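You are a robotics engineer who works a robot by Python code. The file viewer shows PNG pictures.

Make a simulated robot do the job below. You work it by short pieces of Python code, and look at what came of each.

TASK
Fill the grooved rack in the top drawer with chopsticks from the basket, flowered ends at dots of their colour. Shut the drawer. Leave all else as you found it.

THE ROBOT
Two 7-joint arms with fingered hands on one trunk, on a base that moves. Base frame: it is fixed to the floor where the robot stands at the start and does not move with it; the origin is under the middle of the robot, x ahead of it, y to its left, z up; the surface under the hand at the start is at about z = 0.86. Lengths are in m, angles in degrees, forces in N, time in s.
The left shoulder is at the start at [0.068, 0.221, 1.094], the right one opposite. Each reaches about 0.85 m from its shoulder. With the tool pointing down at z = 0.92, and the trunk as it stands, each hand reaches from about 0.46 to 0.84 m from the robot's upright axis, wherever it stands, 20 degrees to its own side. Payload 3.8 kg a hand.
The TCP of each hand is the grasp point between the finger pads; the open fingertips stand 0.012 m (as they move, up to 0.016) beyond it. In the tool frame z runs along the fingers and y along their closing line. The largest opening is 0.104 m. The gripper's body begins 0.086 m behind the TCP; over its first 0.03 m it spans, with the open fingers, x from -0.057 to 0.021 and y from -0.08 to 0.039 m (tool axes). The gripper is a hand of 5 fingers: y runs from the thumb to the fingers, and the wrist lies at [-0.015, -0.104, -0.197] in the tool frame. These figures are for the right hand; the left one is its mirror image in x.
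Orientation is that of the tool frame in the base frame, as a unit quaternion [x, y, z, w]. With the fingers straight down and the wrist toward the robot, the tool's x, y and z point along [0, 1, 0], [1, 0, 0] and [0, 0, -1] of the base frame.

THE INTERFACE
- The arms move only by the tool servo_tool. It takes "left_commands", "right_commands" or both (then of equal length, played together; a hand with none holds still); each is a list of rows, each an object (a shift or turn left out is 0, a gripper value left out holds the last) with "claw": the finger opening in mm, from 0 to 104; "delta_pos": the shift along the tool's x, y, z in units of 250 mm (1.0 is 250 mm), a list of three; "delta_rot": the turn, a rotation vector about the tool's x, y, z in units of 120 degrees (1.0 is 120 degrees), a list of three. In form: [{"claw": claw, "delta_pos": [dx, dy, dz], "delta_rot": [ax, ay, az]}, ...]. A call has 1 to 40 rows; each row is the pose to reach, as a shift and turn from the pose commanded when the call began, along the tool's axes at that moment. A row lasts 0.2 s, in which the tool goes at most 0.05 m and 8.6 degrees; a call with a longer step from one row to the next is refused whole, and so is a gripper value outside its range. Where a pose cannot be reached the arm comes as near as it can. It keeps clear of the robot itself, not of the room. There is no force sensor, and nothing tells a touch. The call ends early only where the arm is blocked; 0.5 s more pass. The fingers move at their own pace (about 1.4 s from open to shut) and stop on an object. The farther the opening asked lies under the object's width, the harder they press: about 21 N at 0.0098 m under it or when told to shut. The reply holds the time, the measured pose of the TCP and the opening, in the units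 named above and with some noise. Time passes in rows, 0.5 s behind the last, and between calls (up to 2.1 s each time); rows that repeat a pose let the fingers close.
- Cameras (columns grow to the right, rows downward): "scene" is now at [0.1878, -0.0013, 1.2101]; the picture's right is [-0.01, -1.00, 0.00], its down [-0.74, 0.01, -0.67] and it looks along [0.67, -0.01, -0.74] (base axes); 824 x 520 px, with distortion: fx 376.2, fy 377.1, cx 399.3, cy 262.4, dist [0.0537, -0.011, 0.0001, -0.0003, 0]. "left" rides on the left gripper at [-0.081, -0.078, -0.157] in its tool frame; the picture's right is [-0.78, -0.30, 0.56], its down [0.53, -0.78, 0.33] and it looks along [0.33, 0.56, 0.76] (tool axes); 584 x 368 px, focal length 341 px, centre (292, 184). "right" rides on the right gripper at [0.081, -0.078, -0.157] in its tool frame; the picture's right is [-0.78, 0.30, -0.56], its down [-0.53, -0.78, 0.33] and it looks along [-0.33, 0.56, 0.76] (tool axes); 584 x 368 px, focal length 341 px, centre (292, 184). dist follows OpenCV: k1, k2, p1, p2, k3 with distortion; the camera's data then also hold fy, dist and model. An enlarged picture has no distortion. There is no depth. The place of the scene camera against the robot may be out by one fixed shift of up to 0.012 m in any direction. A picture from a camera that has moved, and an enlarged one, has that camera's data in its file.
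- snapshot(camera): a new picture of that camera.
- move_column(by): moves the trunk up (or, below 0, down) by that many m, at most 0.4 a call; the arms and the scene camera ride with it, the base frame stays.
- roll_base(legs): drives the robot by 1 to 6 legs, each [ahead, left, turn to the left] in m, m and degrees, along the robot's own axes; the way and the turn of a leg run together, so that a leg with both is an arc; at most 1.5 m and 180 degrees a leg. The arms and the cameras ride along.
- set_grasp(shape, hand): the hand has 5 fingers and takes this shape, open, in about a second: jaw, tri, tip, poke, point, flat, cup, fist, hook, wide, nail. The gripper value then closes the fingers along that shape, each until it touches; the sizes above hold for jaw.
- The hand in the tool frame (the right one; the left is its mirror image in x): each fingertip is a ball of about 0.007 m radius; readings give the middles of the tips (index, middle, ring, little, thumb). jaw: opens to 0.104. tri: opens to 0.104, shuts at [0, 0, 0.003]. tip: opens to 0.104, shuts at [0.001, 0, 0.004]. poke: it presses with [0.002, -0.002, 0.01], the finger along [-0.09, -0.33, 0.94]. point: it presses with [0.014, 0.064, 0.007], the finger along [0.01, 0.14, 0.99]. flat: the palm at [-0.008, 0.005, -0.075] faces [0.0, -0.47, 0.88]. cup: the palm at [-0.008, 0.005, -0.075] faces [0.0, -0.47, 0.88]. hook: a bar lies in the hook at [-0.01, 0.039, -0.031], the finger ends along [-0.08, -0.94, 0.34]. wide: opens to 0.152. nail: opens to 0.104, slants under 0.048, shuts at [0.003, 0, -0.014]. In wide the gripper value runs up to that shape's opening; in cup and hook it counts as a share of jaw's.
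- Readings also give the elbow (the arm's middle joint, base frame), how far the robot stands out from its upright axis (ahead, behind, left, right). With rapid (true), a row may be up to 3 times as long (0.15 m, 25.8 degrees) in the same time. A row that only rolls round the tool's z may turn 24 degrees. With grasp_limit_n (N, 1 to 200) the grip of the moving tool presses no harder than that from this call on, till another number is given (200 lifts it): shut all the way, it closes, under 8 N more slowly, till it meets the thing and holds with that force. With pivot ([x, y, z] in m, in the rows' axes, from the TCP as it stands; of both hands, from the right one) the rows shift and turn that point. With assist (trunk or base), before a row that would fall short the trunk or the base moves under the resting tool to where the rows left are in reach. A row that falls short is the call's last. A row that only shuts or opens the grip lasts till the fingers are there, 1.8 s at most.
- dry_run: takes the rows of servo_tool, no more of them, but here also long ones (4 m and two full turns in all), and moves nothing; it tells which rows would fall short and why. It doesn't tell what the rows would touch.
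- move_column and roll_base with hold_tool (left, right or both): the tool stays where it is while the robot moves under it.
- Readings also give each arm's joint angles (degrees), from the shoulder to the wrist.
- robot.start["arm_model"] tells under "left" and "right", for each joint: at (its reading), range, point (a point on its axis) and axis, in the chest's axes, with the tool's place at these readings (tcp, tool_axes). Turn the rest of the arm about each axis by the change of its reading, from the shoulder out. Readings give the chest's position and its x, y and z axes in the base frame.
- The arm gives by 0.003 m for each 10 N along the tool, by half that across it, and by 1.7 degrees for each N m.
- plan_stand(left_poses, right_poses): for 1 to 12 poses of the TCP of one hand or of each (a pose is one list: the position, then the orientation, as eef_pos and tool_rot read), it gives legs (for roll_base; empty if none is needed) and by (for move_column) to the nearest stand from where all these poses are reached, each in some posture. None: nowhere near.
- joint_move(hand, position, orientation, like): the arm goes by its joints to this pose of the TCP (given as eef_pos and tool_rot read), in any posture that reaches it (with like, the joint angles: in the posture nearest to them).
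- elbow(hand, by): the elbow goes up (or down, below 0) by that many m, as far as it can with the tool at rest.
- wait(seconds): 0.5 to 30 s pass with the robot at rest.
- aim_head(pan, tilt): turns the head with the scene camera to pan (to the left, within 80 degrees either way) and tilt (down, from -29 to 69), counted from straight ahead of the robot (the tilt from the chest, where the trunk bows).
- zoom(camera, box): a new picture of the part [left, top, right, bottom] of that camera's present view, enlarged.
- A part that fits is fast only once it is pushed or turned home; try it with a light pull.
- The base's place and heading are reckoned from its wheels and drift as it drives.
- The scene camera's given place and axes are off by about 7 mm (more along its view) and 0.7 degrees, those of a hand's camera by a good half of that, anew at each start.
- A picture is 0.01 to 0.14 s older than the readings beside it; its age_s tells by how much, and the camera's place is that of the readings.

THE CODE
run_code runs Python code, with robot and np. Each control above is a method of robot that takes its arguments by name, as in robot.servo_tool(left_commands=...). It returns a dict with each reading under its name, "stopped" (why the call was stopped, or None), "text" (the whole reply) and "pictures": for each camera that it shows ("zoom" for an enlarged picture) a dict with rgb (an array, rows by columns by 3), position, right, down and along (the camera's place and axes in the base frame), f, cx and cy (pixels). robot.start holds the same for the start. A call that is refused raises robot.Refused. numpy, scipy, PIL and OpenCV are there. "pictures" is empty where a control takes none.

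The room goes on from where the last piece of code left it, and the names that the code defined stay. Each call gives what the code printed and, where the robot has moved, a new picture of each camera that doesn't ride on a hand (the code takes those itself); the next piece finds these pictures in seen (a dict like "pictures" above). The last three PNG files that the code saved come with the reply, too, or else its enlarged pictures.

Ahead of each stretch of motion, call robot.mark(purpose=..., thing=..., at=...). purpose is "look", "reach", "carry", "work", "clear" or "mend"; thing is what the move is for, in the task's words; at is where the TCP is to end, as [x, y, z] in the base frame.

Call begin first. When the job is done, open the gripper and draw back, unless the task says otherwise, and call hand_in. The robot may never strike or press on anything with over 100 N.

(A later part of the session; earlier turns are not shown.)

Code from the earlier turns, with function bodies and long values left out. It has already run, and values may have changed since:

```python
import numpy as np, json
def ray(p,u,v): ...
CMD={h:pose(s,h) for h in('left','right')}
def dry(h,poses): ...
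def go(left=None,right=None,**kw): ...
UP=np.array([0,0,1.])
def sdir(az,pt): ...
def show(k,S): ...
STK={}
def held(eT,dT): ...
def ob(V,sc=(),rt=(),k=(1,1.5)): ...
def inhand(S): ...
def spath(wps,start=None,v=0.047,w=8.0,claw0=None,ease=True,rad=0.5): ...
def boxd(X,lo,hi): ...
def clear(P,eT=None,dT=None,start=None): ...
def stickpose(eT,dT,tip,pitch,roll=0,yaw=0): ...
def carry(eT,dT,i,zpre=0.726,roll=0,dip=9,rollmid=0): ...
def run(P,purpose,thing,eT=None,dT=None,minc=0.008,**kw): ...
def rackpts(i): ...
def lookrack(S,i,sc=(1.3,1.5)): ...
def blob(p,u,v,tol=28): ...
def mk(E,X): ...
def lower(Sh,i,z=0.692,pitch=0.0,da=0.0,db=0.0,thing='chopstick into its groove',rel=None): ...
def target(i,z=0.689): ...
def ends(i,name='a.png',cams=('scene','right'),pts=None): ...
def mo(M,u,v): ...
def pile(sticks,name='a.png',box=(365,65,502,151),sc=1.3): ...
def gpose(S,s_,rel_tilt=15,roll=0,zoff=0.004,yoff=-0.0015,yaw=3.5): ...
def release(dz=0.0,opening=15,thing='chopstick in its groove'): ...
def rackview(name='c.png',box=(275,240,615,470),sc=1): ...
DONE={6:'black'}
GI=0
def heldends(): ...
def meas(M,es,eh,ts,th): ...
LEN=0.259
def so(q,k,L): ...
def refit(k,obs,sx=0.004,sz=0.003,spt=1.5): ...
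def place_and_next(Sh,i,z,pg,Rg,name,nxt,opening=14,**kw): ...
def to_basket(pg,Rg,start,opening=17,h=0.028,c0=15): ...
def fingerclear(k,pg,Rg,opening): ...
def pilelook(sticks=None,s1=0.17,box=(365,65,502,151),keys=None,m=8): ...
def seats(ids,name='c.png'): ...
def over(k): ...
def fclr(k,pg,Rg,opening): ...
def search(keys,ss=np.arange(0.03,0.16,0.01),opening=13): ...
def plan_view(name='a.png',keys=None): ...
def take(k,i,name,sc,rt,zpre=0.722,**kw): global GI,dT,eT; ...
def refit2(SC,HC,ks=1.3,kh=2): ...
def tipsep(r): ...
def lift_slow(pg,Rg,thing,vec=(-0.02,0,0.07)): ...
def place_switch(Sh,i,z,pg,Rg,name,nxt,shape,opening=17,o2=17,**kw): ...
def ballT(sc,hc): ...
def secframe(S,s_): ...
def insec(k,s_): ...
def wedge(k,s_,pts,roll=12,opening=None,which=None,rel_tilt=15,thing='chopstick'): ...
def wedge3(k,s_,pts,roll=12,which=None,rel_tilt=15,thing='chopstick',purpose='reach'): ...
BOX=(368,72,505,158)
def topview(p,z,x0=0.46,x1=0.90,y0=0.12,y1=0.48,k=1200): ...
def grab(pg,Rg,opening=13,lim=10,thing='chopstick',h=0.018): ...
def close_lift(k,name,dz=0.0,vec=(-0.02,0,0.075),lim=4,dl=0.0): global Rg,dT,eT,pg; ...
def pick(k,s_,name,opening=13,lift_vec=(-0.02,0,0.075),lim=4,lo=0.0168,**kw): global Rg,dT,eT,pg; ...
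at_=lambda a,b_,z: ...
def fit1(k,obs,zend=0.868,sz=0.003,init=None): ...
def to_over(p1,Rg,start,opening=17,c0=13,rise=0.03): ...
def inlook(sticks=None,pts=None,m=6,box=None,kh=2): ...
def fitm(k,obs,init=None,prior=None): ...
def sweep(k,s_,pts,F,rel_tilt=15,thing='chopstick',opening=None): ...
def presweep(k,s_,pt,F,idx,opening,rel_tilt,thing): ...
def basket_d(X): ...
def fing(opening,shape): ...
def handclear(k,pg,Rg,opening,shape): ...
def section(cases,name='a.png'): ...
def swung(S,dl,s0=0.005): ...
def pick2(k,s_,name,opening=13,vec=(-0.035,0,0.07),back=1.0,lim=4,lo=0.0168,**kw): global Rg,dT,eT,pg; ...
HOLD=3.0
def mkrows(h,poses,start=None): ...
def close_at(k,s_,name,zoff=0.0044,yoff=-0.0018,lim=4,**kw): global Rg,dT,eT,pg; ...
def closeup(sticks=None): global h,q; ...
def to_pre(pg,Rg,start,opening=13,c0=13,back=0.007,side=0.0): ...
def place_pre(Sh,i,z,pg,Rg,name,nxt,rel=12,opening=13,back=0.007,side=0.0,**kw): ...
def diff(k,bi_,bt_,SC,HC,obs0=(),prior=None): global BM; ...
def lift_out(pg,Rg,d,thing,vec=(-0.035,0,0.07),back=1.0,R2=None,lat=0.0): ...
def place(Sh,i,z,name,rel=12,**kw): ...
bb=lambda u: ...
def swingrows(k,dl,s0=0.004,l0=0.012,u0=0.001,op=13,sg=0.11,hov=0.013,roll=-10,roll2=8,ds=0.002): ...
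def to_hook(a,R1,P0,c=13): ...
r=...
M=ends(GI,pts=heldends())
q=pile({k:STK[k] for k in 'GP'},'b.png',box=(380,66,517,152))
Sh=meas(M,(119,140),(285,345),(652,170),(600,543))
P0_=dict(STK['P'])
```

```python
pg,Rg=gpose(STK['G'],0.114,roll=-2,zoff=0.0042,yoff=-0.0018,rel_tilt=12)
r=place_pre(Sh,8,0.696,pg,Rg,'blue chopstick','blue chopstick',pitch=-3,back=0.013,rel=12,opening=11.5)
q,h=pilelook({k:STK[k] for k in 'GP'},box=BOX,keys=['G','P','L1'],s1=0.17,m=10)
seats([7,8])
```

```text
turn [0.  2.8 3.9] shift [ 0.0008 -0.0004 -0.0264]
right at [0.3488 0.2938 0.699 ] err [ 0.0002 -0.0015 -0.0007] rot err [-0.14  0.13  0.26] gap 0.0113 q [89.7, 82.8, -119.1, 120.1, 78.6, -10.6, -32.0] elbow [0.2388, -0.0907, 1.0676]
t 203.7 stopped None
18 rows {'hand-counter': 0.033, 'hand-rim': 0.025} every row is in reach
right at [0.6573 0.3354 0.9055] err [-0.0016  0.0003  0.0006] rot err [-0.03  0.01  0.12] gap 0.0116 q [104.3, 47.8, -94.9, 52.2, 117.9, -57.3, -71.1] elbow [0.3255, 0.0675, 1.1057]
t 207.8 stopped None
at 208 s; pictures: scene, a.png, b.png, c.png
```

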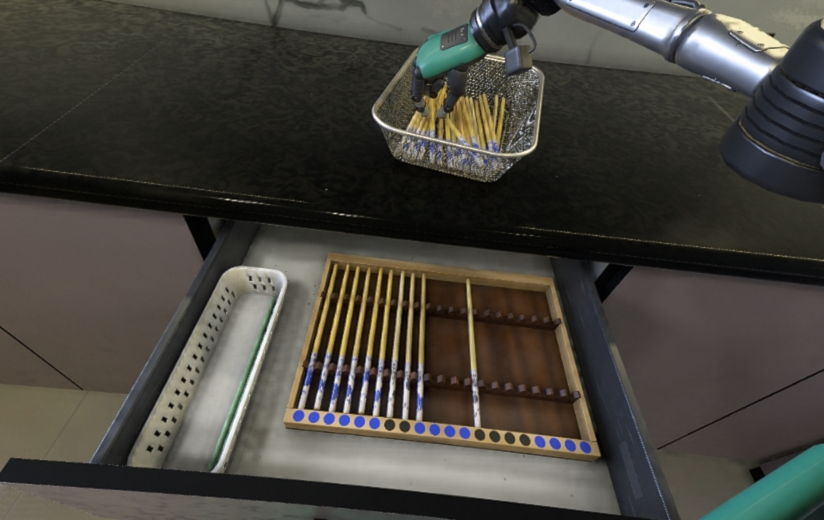

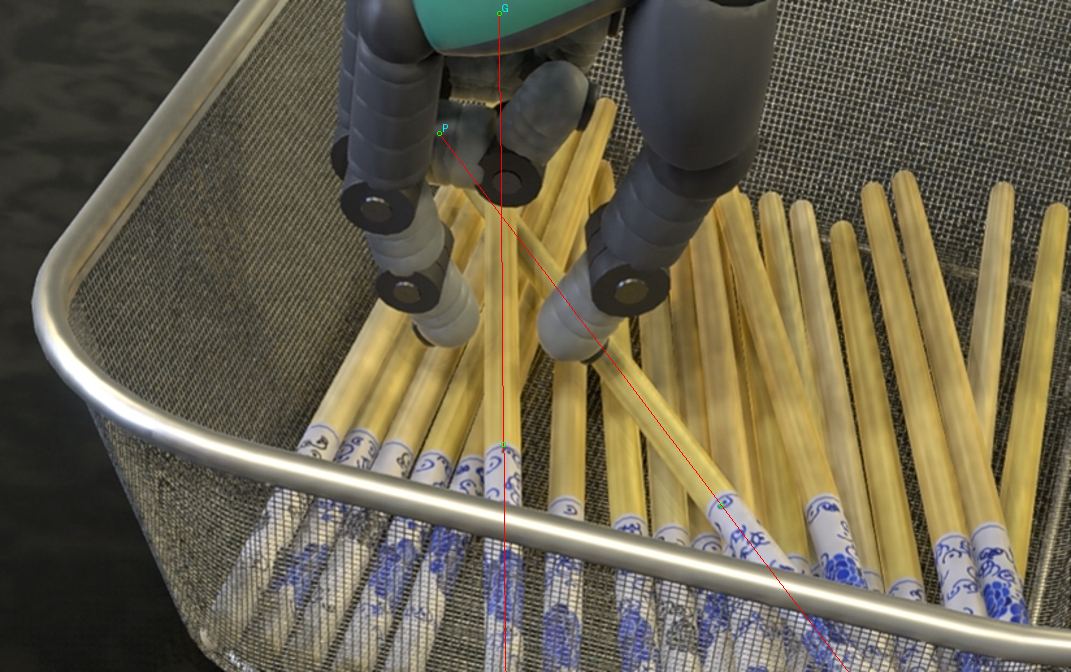

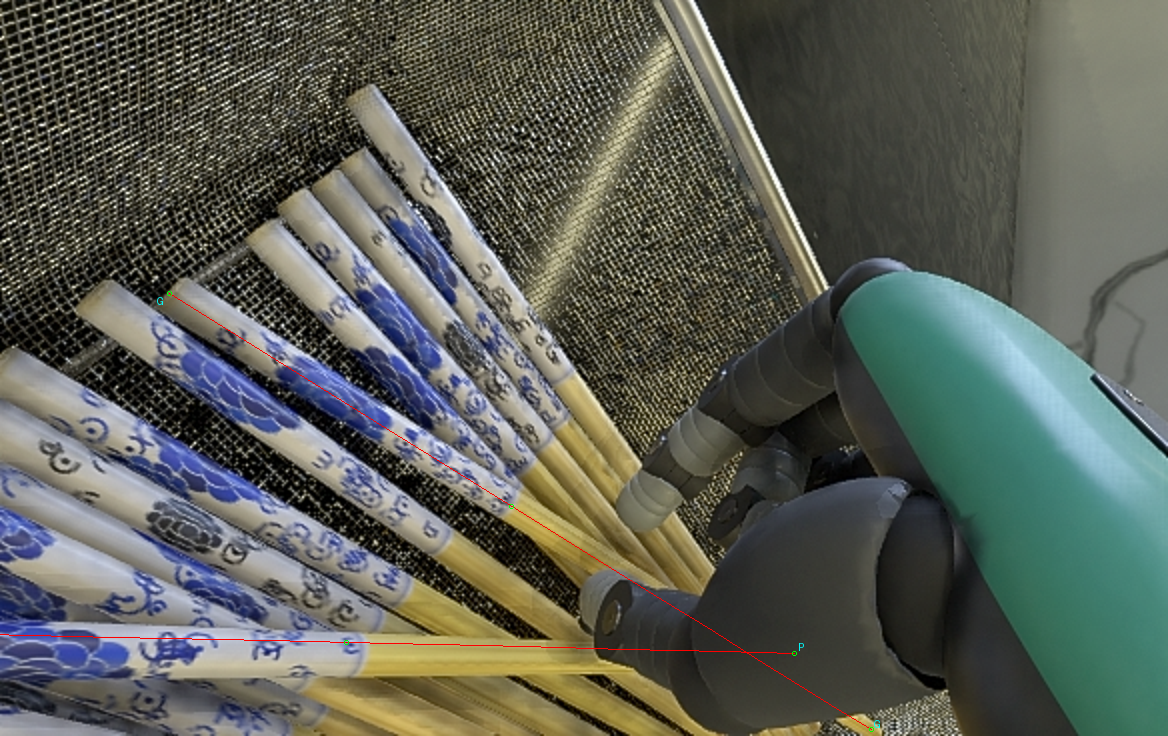

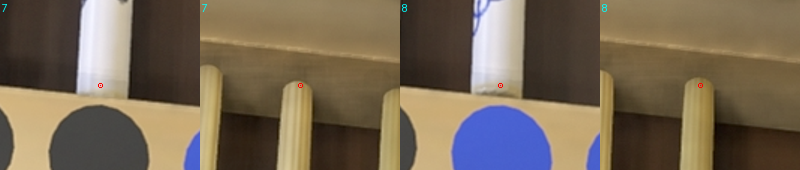

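```python
DONE[8]='blue'
qA,hA=q,h
obs0=so(q,1.3,[('s',503,456),('o',502,300)])+so(h,2,[('e',173,294),('s',514,503),('t',876,727)])
fitm('G',obs0)
refit2({'U':[('s',567,507),('o',569,380),('o',563,650)],'L1':[('s',319,438),('o',380,325),('o',225,610)],'L2':[('s',361,442),('o',300,560)],'L3':[('s',397,454),('o',432,380)],'L4':[('s',433,464),('o',465,390),('o',385,580)],'L5':[('s',471,468),('o',445,545),('t',607,108)],'P':[('s',722,506),('o',620,365),('o',535,245)]},
 {'U':[('e',91,297),('s',441,543),('o',560,623)],'L1':[('e',361,94),('s',565,381),('o',625,465)],'L2':[('e',353,158),('s',562,424)],'L3':[('e',325,180),('s',544,444),('o',620,535)],'L4':[('e',293,198),('s',527,464),('o',590,533)],'L5':[('e',261,231),('o',400,383)],'P':[('s',364,654),('o',100,650),('o',590,658)]})
closeup({k:STK[k] for k in 'G'})
```

```text
G end [0.5515 0.3221 0.8753] az 5.8 pitch 7.0 L 0.2590 cost 1.9 tip [0.8072 0.3481 0.907 ]
U end [0.5428 0.3108 0.88  ] az 2.8 pitch -0.8 L 0.2590 cost 0.4 tip [0.8015 0.3235 0.8762]
L1 end [0.5487 0.3807 0.8855] az -7.8 pitch -1.2 L 0.2590 cost 0.9 tip [0.8052 0.3455 0.8802]
L2 end [0.5572 0.3719 0.8793] az -7.5 pitch 0.2 L 0.2590 cost 1.4 tip [0.814  0.3383 0.8804]
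L3 end [0.558  0.3711 0.8659] az -12.5 pitch 8.9 L 0.2590 cost 1.8 tip [0.8078 0.3158 0.9062]
L4 end [0.5541 0.3543 0.8773] az -6.8 pitch 1.9 L 0.2590 cost 3.7 tip [0.8111 0.3236 0.8858]
L5 end [0.5551 0.3453 0.8733] az -6.3 pitch 2.4 L 0.2590 cost 0.6 tip [0.8123 0.3169 0.8844]
P end [0.5402 0.2484 0.8892] az 24.7 pitch 0.5 L 0.2590 cost 0.2 tip [0.7754 0.3568 0.8914]
at 208 s; pictures: a.png, b.png
```

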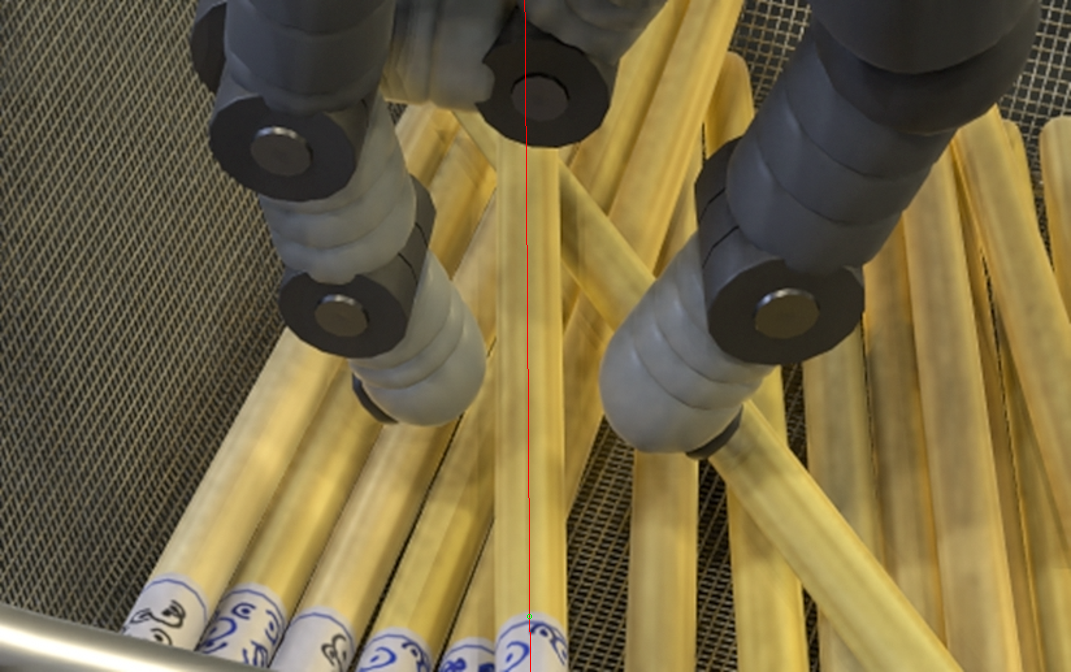

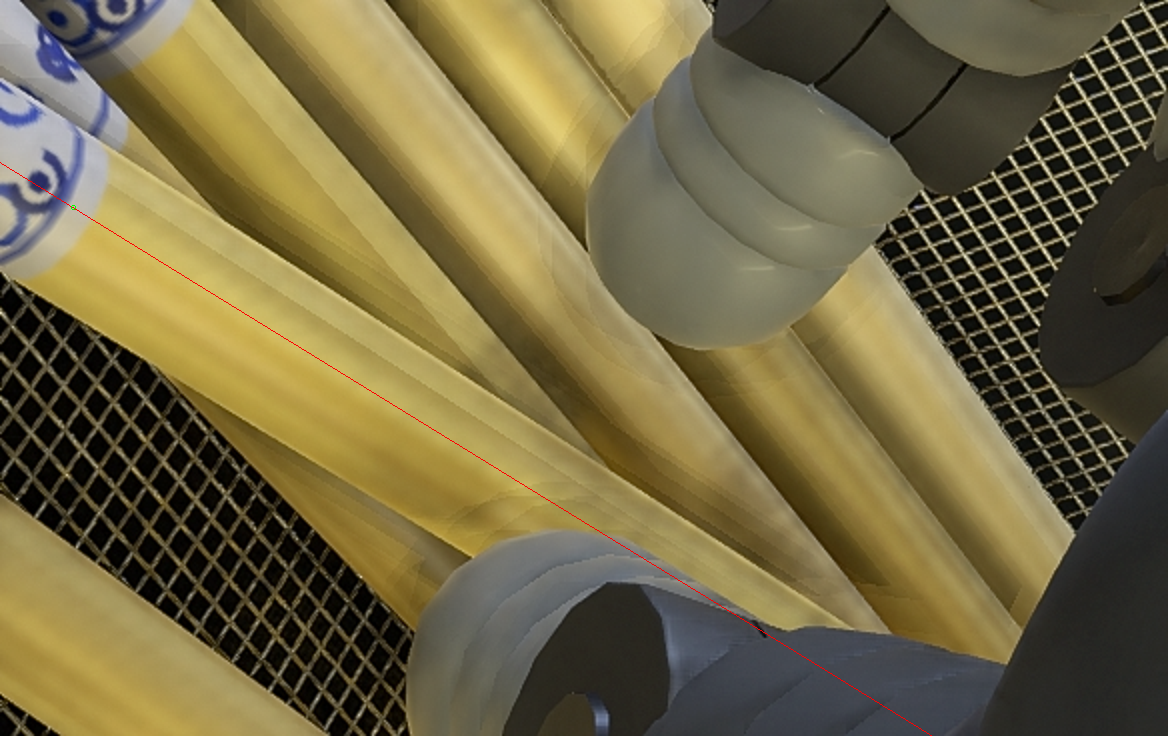

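```python
STK['L3']=mk((STK['L2']['e']+STK['L4']['e'])/2+[0.0005,0.0003,0],(STK['L2']['e']+STK['L2']['d']*LEN+STK['L4']['e']+STK['L4']['d']*LEN)/2)
STK['L3']['pt']=np.degrees(np.arcsin(STK['L3']['d'][2]));STK['L3']['az']=np.degrees(np.arctan2(STK['L3']['d'][1],STK['L3']['d'][0]))
diff('G',((423,362),(722,214)),((666,388),(546,668)),[(532,600),(530.5,400),(528.5,200)],[(110,243),(450,453),(780,662)],obs0)
section([('G',s_,dict(roll=ro,zoff=float(BM[2]),yoff=float(BM[1]),rel_tilt=12),11.5,'tip') for s_,ro in((0.114,-2),(0.114,2),(0.118,0))],'c.png')
```

```text
[0.6622 0.3472 0.8997] [0.0012, 0.0012] tool [-0.002   0.0121  0.0058]
[0.662  0.3205 0.9007] [0.0009, 0.0009] tool [-0.001  -0.0146  0.0051]
G end [0.5517 0.3219 0.8747] az 5.8 pitch 7.1 L 0.2590 cost 3.4 tip [0.8074 0.3477 0.9067]
in tool: dir [-0.9793  0.0604  0.1933] yaw 3.5 tilt 11.1 grip at 0.1109 nearest [ 0.0031 -0.0018  0.0164]
mid [-0.0015 -0.0013  0.0055] stick-mid [ 0.0022 -0.0004  0.0114] 0.1133
G 0.114 {'U': '-0.7', 'P': '2.0', 'L3': '-0.8', 'L4': '-0.4', 'basket': '14(10)'}
G 0.114 {'U': '-1.9', 'P': '0.9', 'L3': '0.2', 'L4': '0.3', 'basket': '16(10)'}
G 0.118 {'U': '-0.7', 'P': '0.7', 'L3': '-0.0', 'L4': '0.6', 'basket': '14(10)'}
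at 208 s; pictures: c.png
```

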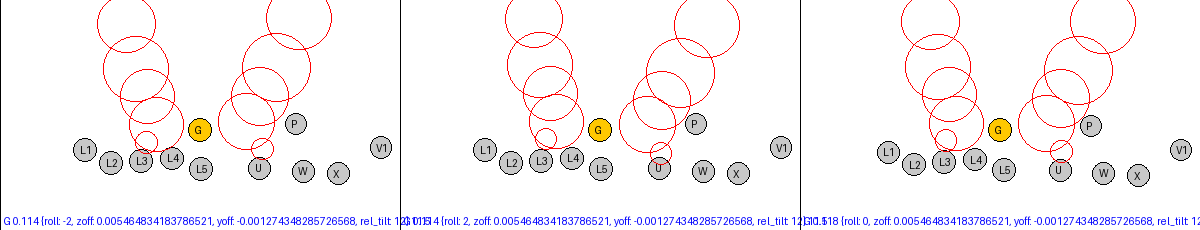

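```python
r=close_at('G',0.127,'blue chopstick',zoff=0.0054,yoff=-0.0025,roll=0,rel_tilt=12)
closeup({'G':STK['G']})
```

```text
right at [0.6747 0.3363 0.8955] err [-0.0005 -0.0007 -0.    ] rot err [-0.21 -0.02 -0.15] gap 0.0106 q [101.5, 44.7, -92.4, 45.0, 120.4, -57.1, -76.5] elbow [0.3335, 0.0843, 1.0952]
t 209.7 stopped None
sep 0.0183 [0.0021, 0.0093, 0.003] [-0.0003, -0.0088, 0.0016]
at 210 s; pictures: scene, a.png, b.png
```

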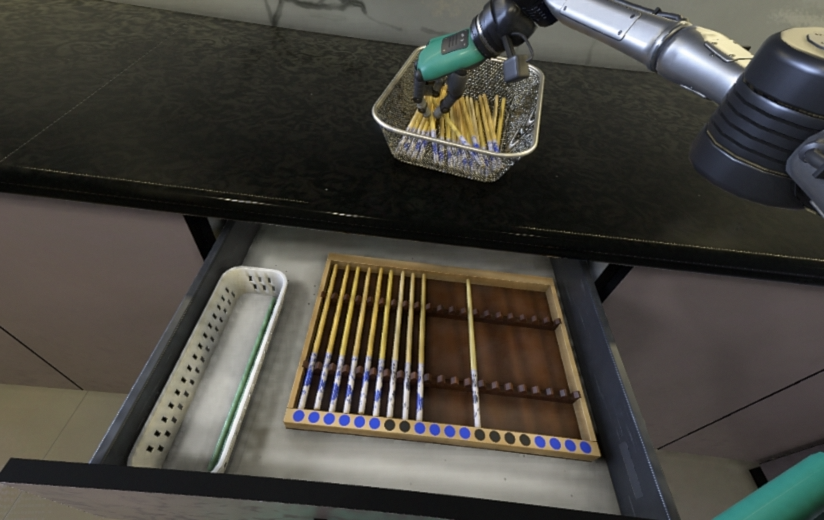

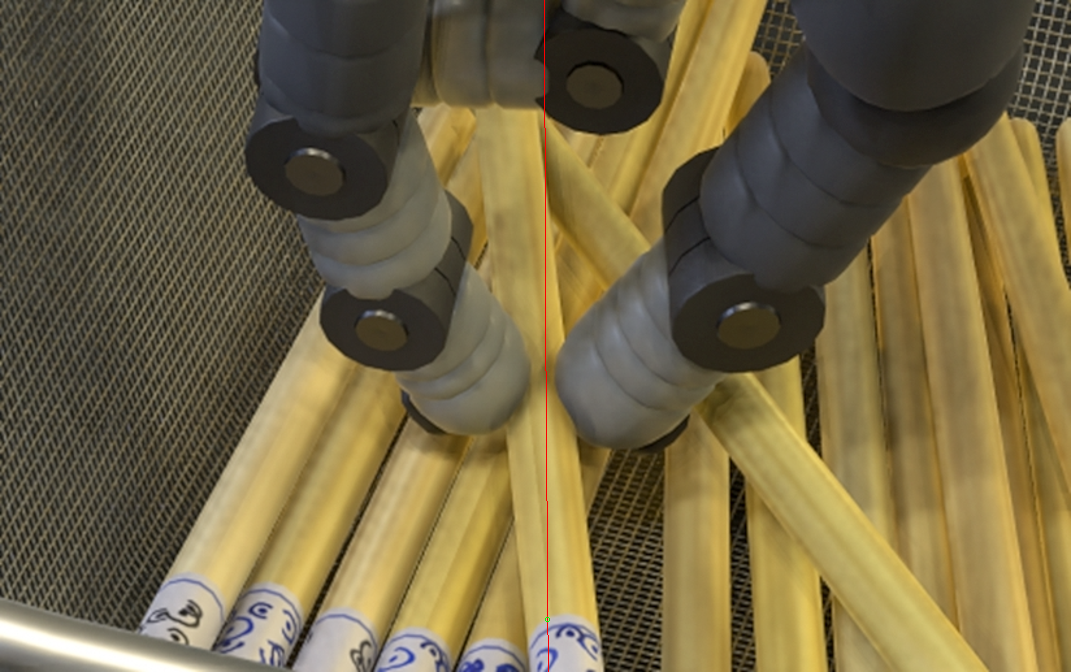

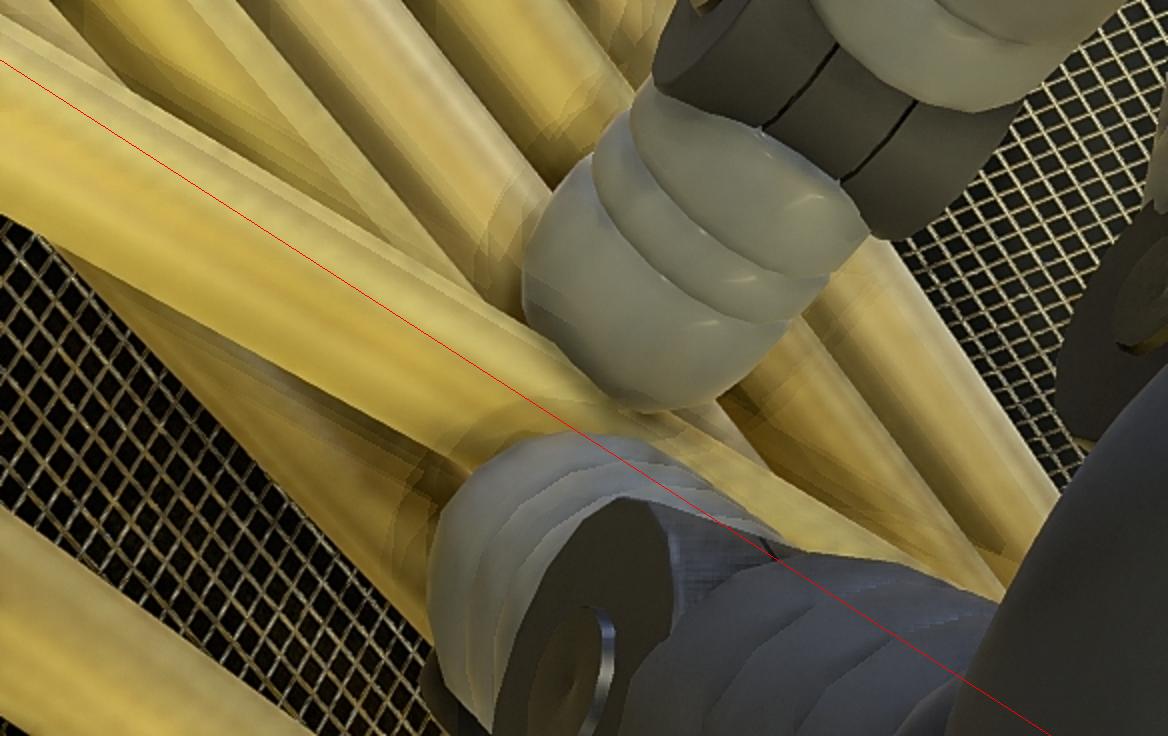

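```python
def line2(SC,HC,ref):
    """line from two image lines; keeps ref's place along it"""
    def pl(pic,k,L):
        rs=[ray(pic,(u+.5)/k-.5,(v+.5)/k-.5) for u,v in L];W=np.array([w for o,w in rs]);n_=np.linalg.svd(W)[2][-1];return n_,n_@rs[0][0]
    n1,c1=pl(q,1.3,SC);n2,c2=pl(h,2,HC);d=np.cross(n1,n2);d/=np.linalg.norm(d);d*=np.sign(d@ref['d'])
    X=np.linalg.solve(np.array([n1,n2,d]),[c1,c2,d@ref['e']]);return dict(e=X,d=d,L=LEN,az=np.degrees(np.arctan2(d[1],d[0])),pt=np.degrees(np.arcsin(d[2])))
bi=ballT((467,373),(660,278));bt=ballT((621,383),(563,568));p,R=CMD['right']
for k,SC,HC in(('G',[(561,620),(546,480),(511,150)],[(0,118),(200,232),(450,369)]),('L4',[(428,620),(487,500)],[(140,0),(330,215)]),('L3',[(348,600),(421,470)],[(322,0),(476,190)]),('L2',[(275,580),(352,450)],[(489,0),(793,400)])):
    S=line2(SC,HC,STK[k]);B=p+R.apply((bi+bt)/2);t=(B-S['e'])@S['d'];X=S['e']+S['d']*t
    _,l,u=secframe(STK['G'],0.1);print(k,'az %.1f pt %.1f'%(S['az'],S['pt']),'l,u from the pinch',round((X-B)@l*1000,1),round((X-B)@u*1000,1),X)
print(insec('G',0.127))
```

```text
[0.6768 0.3438 0.8909] [0.0005, 0.0005] tool [-0.0002  0.0067  0.005 ]
[0.676  0.3265 0.8926] [0.0003, 0.0003] tool [ 0.0006 -0.0105  0.0028]
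G az 9.2 pt 6.2 l,u from the pinch -0.1 -3.8 [0.6768 0.3351 0.888 ]
L4 az -11.0 pt 8.9 l,u from the pinch 1.5 -9.0 [0.6781 0.3368 0.8829]
L3 az -12.6 pt 8.3 l,u from the pinch 9.5 -10.2 [0.6801 0.3451 0.882 ]
L2 az -12.4 pt 6.5 l,u from the pinch 17.2 -9.8 [0.6814 0.353  0.8827]
{'U': (np.float64(-17.2), np.float64(-12.5)), 'W': (np.float64(-28.9), np.float64(-13.4)), 'P': (np.float64(-22.2), np.float64(0.1)), 'L1': (np.float64(28.8), np.float64(-7.5)), 'L2': (np.float64(21.7), np.float64(-10.7)), 'L3': (np.float64(13.5), np.float64(-9.9)), 'L4': (np.float64(4.9), np.float64(-9.1)), 'X': (np.float64(-38.8), np.float64(-14.0)), 'L5': (np.float64(-3.1), np.float64(-11.8))}
at 210 s; pictures: none, as the robot has not moved
```

```python
STK['G']=line2([(561,620),(546,480),(511,150)],[(0,118),(200,232),(450,369)],STK['G'])
q,h=pilelook({k:STK[k] for k in ['P','V1','X','W','U','Q']},box=(385,72,522,158),keys=['P','V1','U'],s1=0.13,m=10)
section([('P',s_,dict(roll=ro,zoff=0.0045,yoff=-0.0018,rel_tilt=12),11.5,'tip') for s_,ro in((0.12,-6),(0.13,-4),(0.14,0))],'c.png')
```

```text
P 0.12 {'U': '0.6', 'V1': '-4.6', 'basket': '43(12)'}
P 0.13 {'U': '0.9', 'V1': '-1.4', 'basket': '39(12)'}
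P 0.14 {'U': '2.7', 'X': '1.7', 'V1': '2.3', 'basket': '37(12)'}
at 210 s; pictures: a.png, b.png, c.png
```

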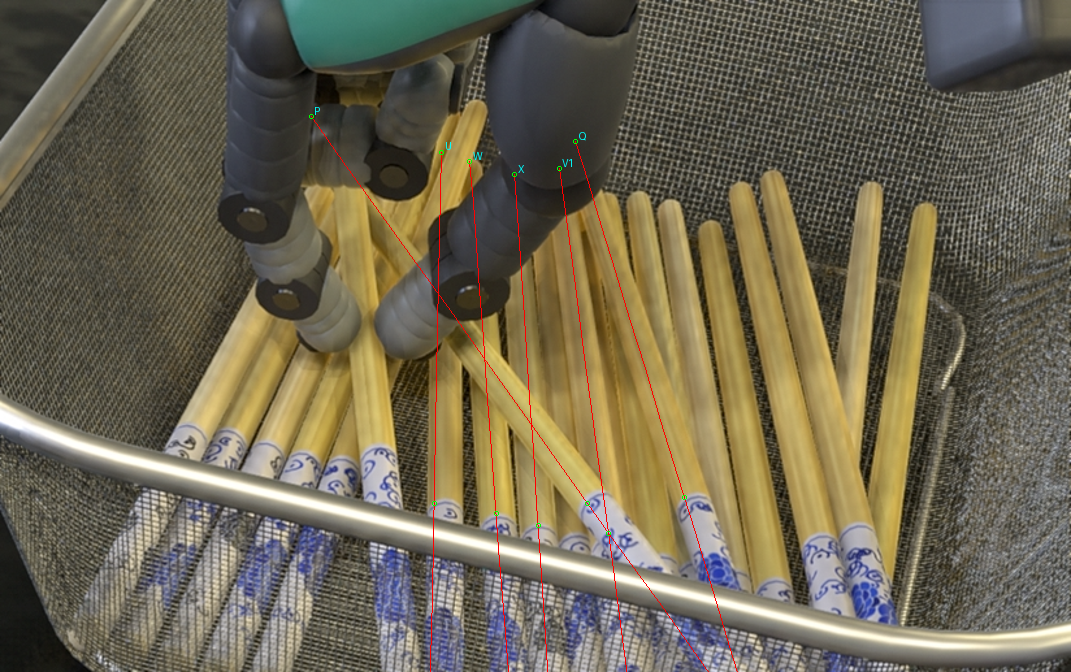

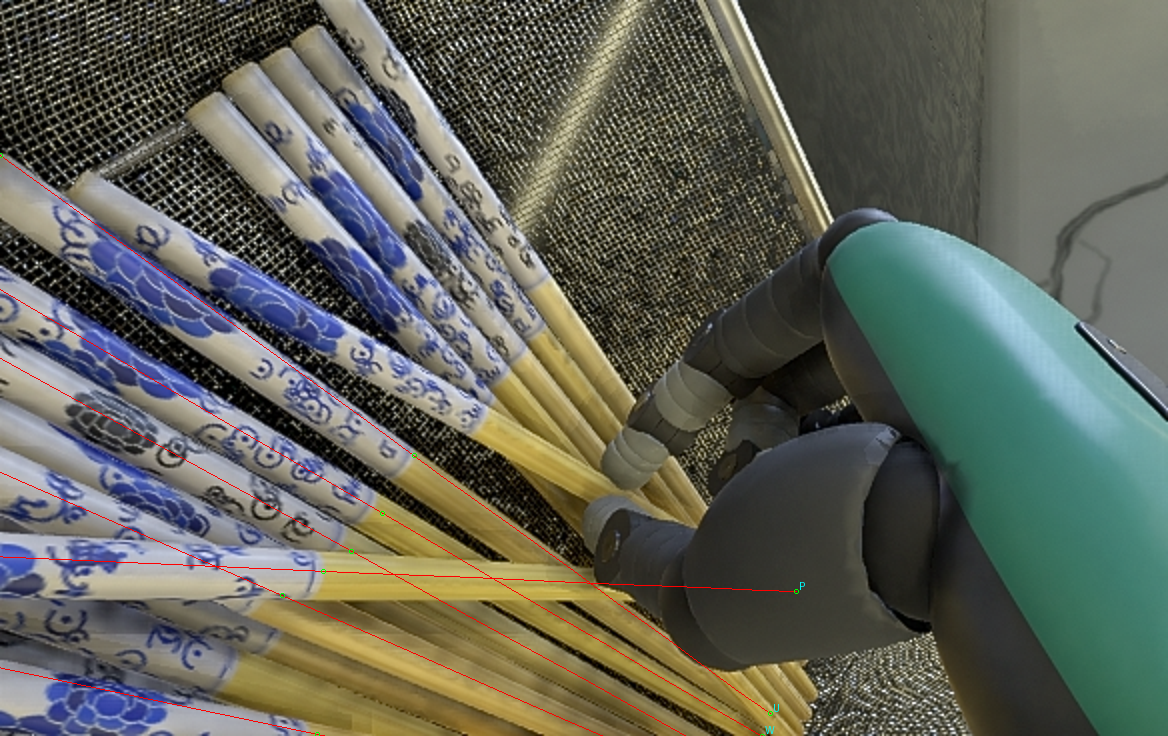

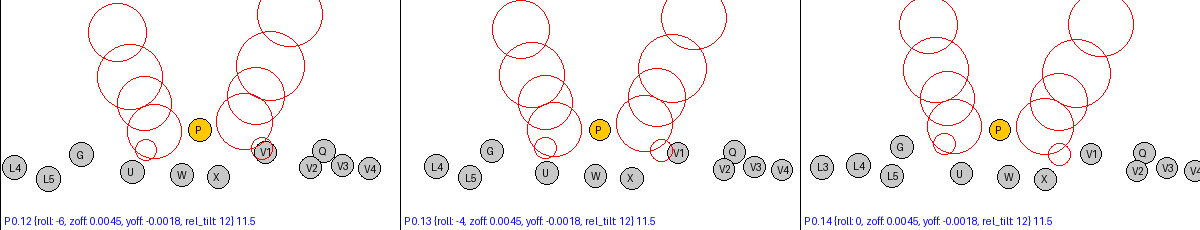

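```python
p,R=CMD['right'];eT=R.inv().apply(STK['G']['e']-p);dT=R.inv().apply(STK['G']['d'])
robot.mark(purpose='carry',thing='blue chopstick',at=[float(v) for v in p+UP*0.025])
r=go(right=[(p+UP*z,R,0) for z in(0.005,0.012,0.019,0.025)]);print('sep',round(tipsep(r),4),r['right_fingertips'][0],r['right_fingertips'][4])
closeup({'G':held(eT,dT)})
```

```text
right at [0.6746 0.3357 0.921 ] err [-0.0006 -0.0013  0.0005] rot err [-0.21 -0.02 -0.15] gap 0.0066 q [103.8, 44.9, -91.7, 45.3, 119.0, -59.4, -74.8] elbow [0.332, 0.083, 1.1052]
t 211.0 stopped None
sep 0.0157 [0.0009, 0.0087, 0.0028] [-0.0004, -0.0069, 0.0021]
at 211 s; pictures: scene, a.png, b.png
```

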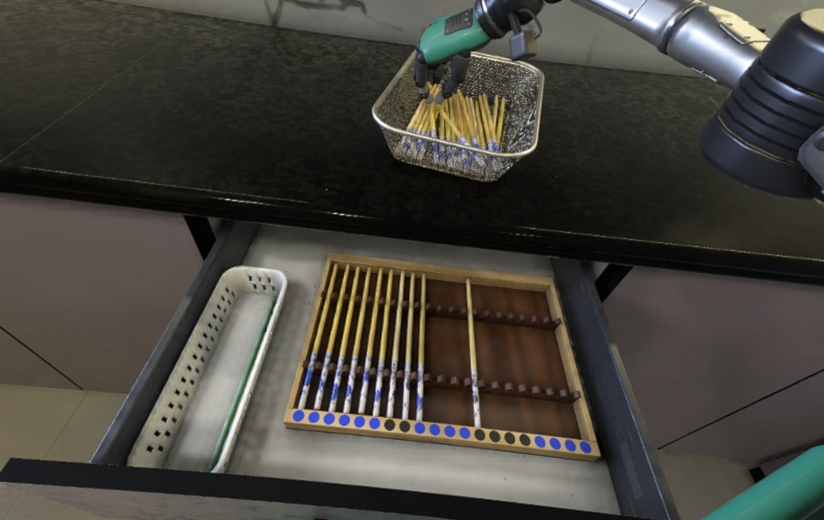

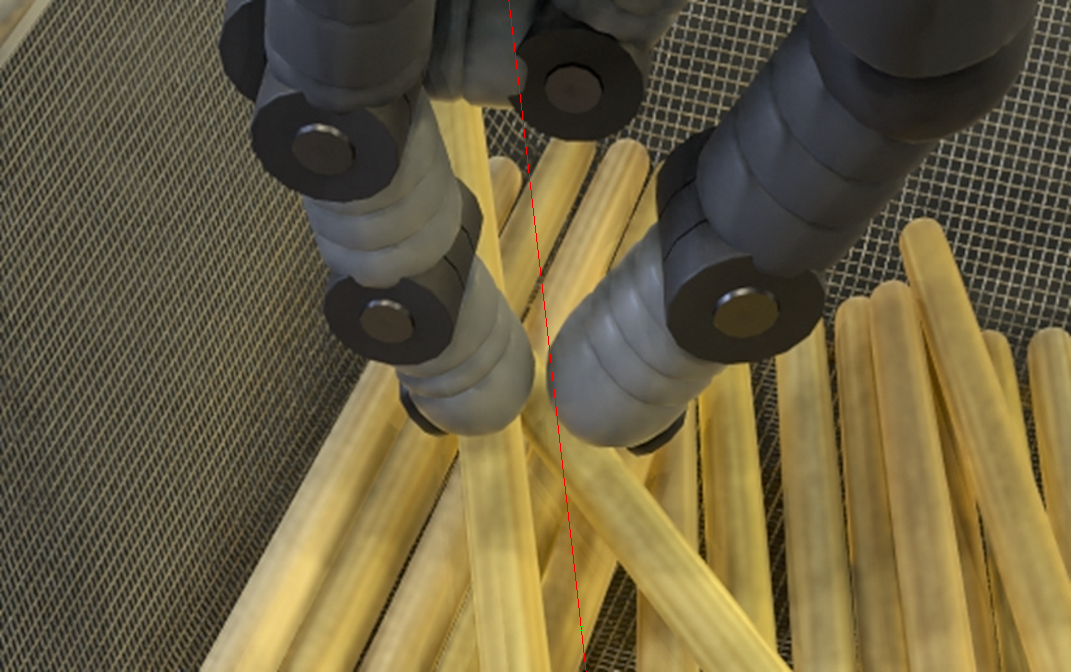

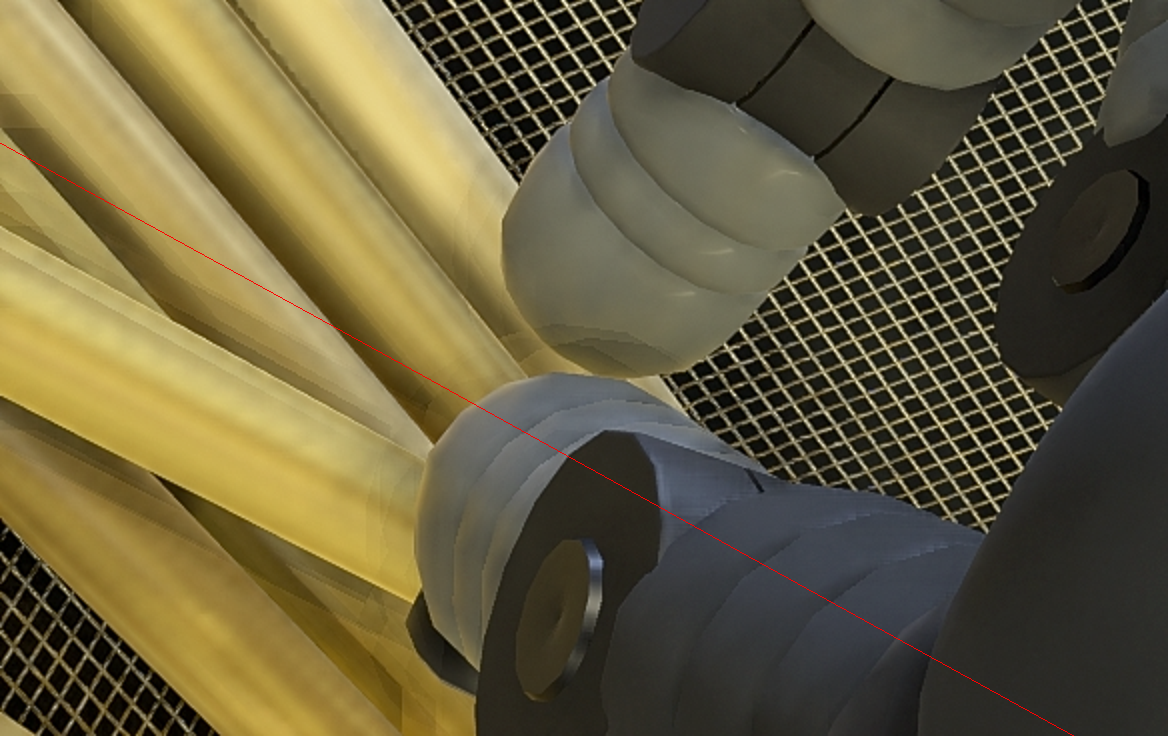

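```python
q,h=pilelook({k:STK[k] for k in ['G','P']},box=(385,72,522,158),keys=['P','V1','L1'],s1=0.2,m=10)
```

```text
at 211 s; pictures: a.png, b.png
```

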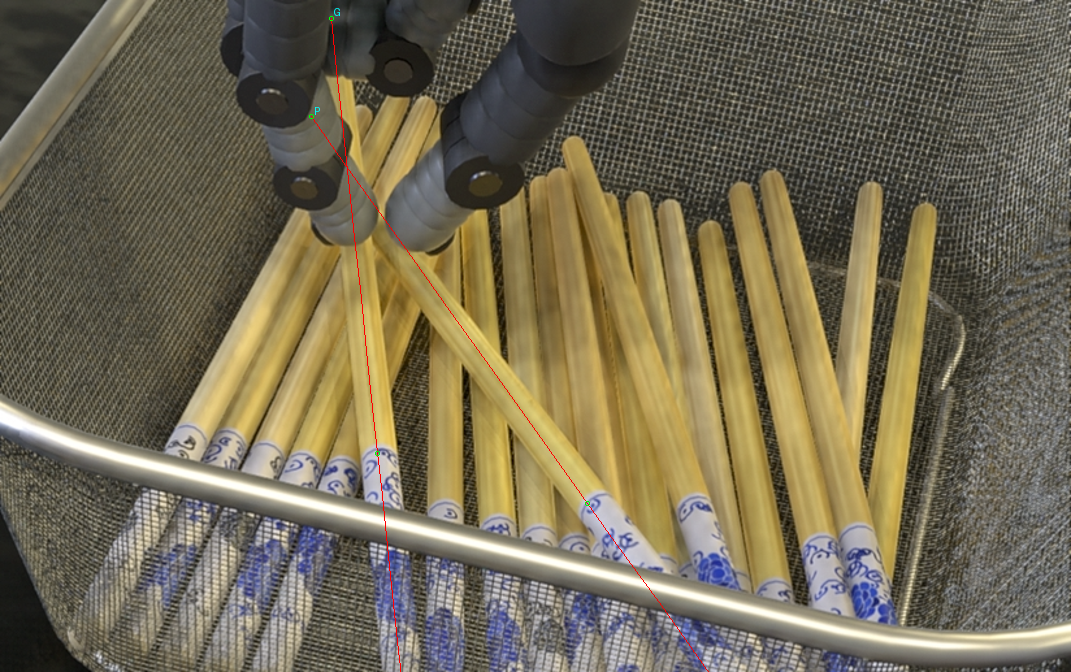

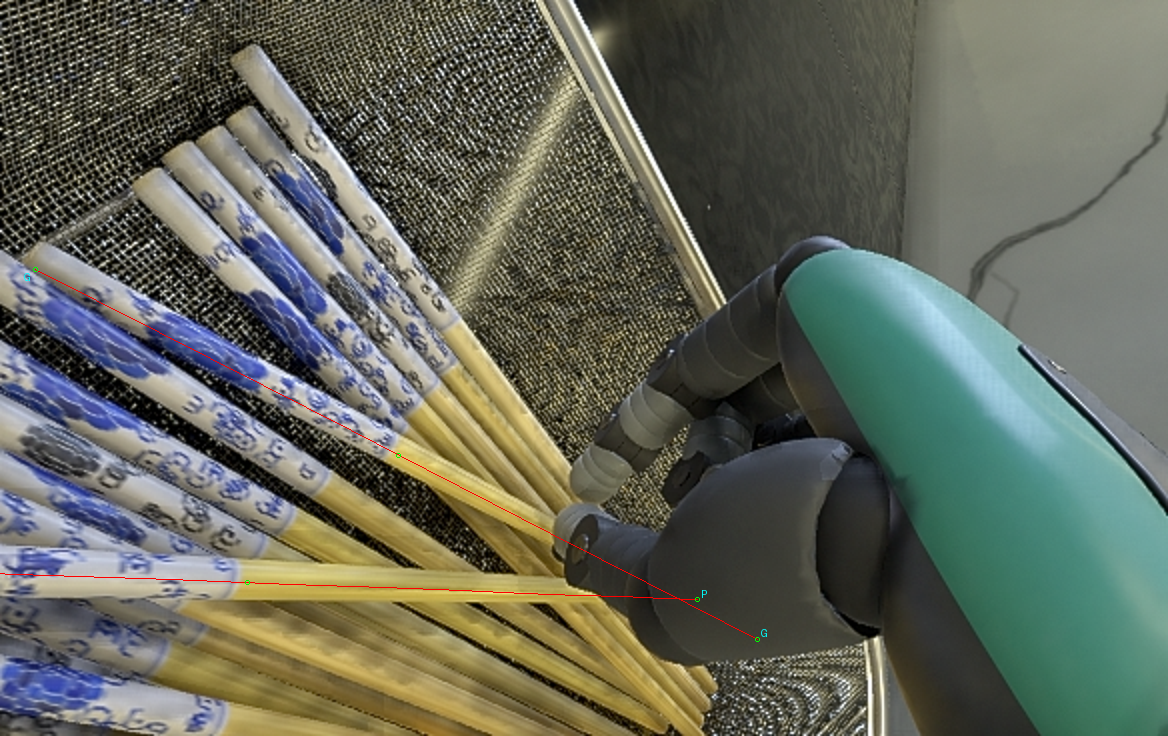

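```python
refit2({'P':[('s',597,503),('o',500,373),('o',400,252)]},{'P':[('s',236,580),('o',20,571),('o',560,588)]})
STK['P']=mk(STK['P']['e'],STK['P']['e']+STK['P']['d']*LEN) if False else STK['P']
pg,Rg=gpose(STK['P'],0.13,roll=-4,zoff=0.0045,yoff=-0.0025,rel_tilt=12);zt=Rg.apply([0,0,1.])
P=spath([(pg-zt*0.028,Rg,11.5,0.03),(pg-zt*0.013,Rg,11.5,0.012)],claw0=HOLD)
print([handclear('P',p,R,11.5,'tip') for p,R,c in P])
r=run(P,'mend','blue chopstick in the basket')
q,h=pilelook({k:STK[k] for k in ['G','P']},box=(385,72,522,158),keys=['P','V1','U'],s1=0.2,m=10)
```

```text
P end [0.5362 0.2464 0.895 ] az 25.3 pitch -1.1 L 0.2590 cost 0.9 tip [0.7702 0.3572 0.8901]
[{'basket': '25(10)'}, {'basket': '36(12)'}, {'basket': '44(12)'}, {'basket': '45(12)'}, {'basket': '44(12)'}]
5 rows {'hand-counter': 0.037} right hand would fall short: row 5 (row 5: the arm is stretched; short by 0.007 m and 0.0 degrees; the last pose is in reach with the trunk moved by -0.05 m; with assist the robot looks for a place from which the rows are in reach)
NOT RUN
at 211 s; pictures: scene, a.png, b.png
```

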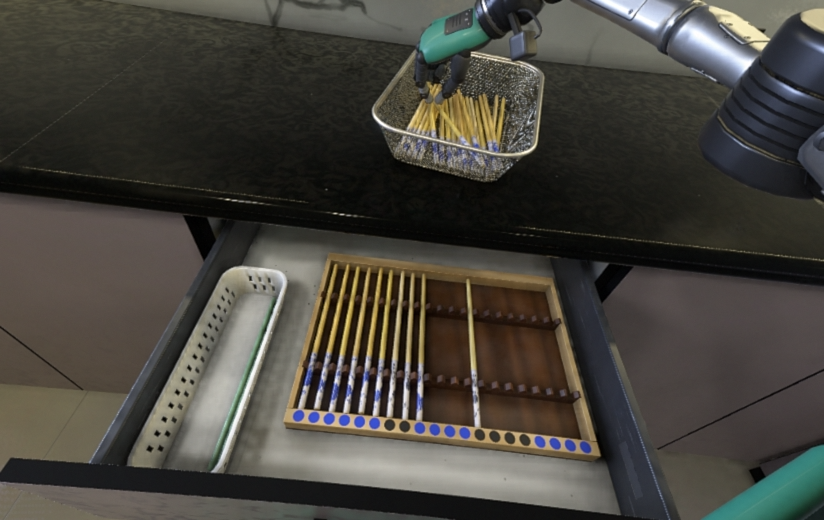

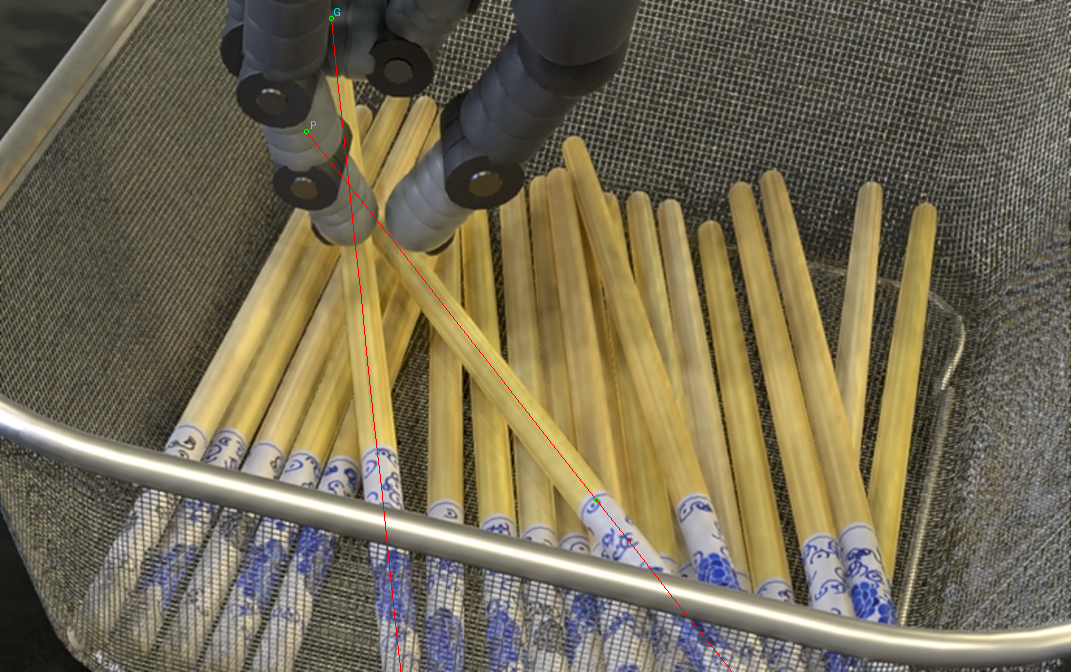

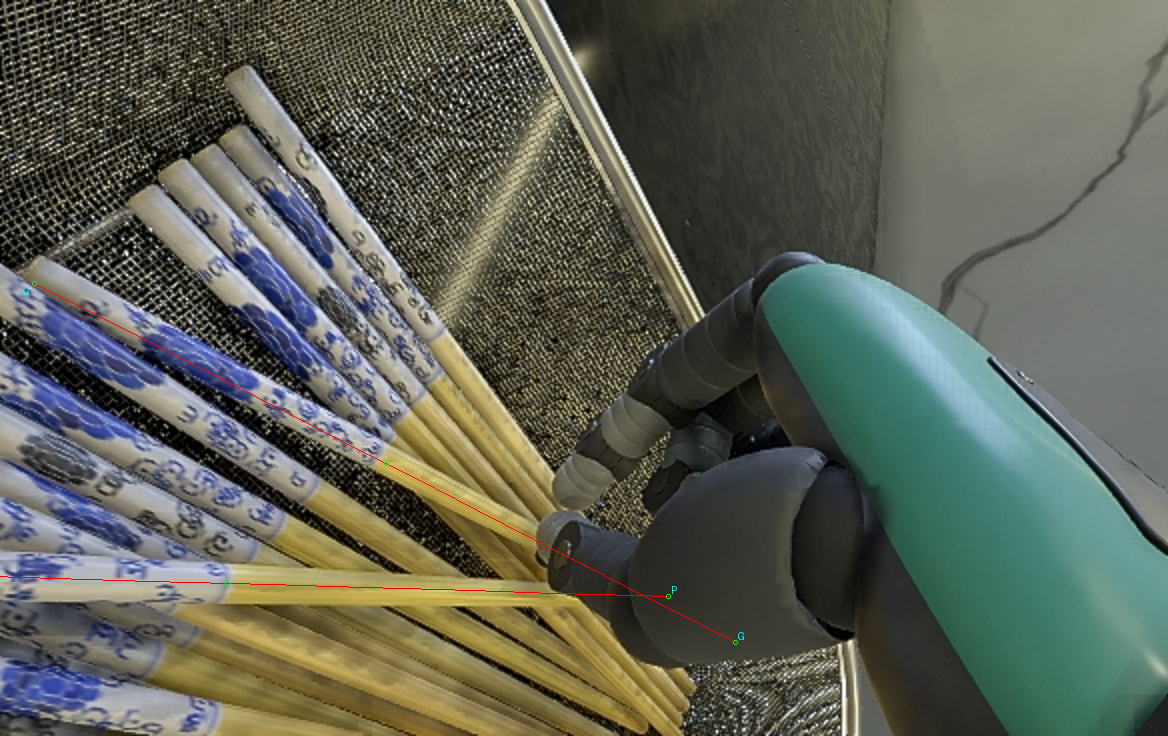

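```python
for tl,yw,ro in((18,5,-4),(22,5,-4),(26,5,-4),(22,7,-4),(22,5,0)):
    pg,Rg=gpose(STK['P'],0.13,roll=ro,zoff=0.0045,yoff=-0.0025,rel_tilt=tl,yaw=yw);zt=Rg.apply([0,0,1.])
    P=spath([(pg-zt*0.028,Rg,11.5,0.03),(pg-zt*0.013,Rg,11.5,0.012)],claw0=HOLD)+[(pg+zt*0.004,Rg,11.5)]
    print(tl,yw,ro,dry('right',P).split('\n')[0][:110],handclear('P',pg,Rg,11.5,'tip'))
```

```text
18 5 -4 every row is in reach {'V1': '-0.3', 'basket': '43(12)'}
22 5 -4 every row is in reach {'V1': '-0.1', 'basket': '41(14)'}
26 5 -4 every row is in reach {'V1': '0.1', 'basket': '31(14)'}
22 7 -4 every row is in reach {'V1': '-0.3', 'basket': '41(14)'}
22 5 0 every row is in reach {'V1': '-0.3', 'basket': '37(14)'}
at 211 s; pictures: scene
```

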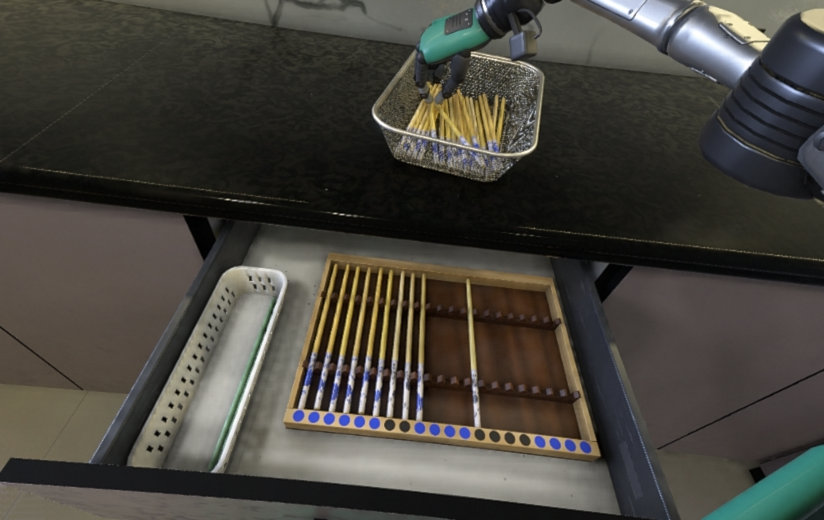

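```python
KW=dict(roll=-2,rel_tilt=22,yaw=5)
pg,Rg=gpose(STK['P'],0.128,zoff=0.0045,yoff=-0.0025,**KW);zt=Rg.apply([0,0,1.])
P=spath([(pg-zt*0.028,Rg,11.5,0.03),(pg-zt*0.013,Rg,11.5,0.012)],claw0=HOLD)
r=run(P,'mend','blue chopstick in the basket')
q,h=pilelook({k:STK[k] for k in ['G','P']},box=(385,72,522,158),keys=['P','V1','U'],s1=0.2,m=10)
```

```text
5 rows {'hand-counter': 0.037, 'hand-rim': 0.037} every row is in reach
right at [0.6443 0.3012 0.9074] err [-0.0005 -0.0007 -0.0014] rot err [-0.18 -0.11 -0.06] gap 0.0093 q [101.7, 51.3, -89.9, 50.5, 123.7, -67.8, -94.5] elbow [0.324, 0.0522, 1.098]
t 212.4 stopped None
at 212 s; pictures: scene, a.png, b.png
```

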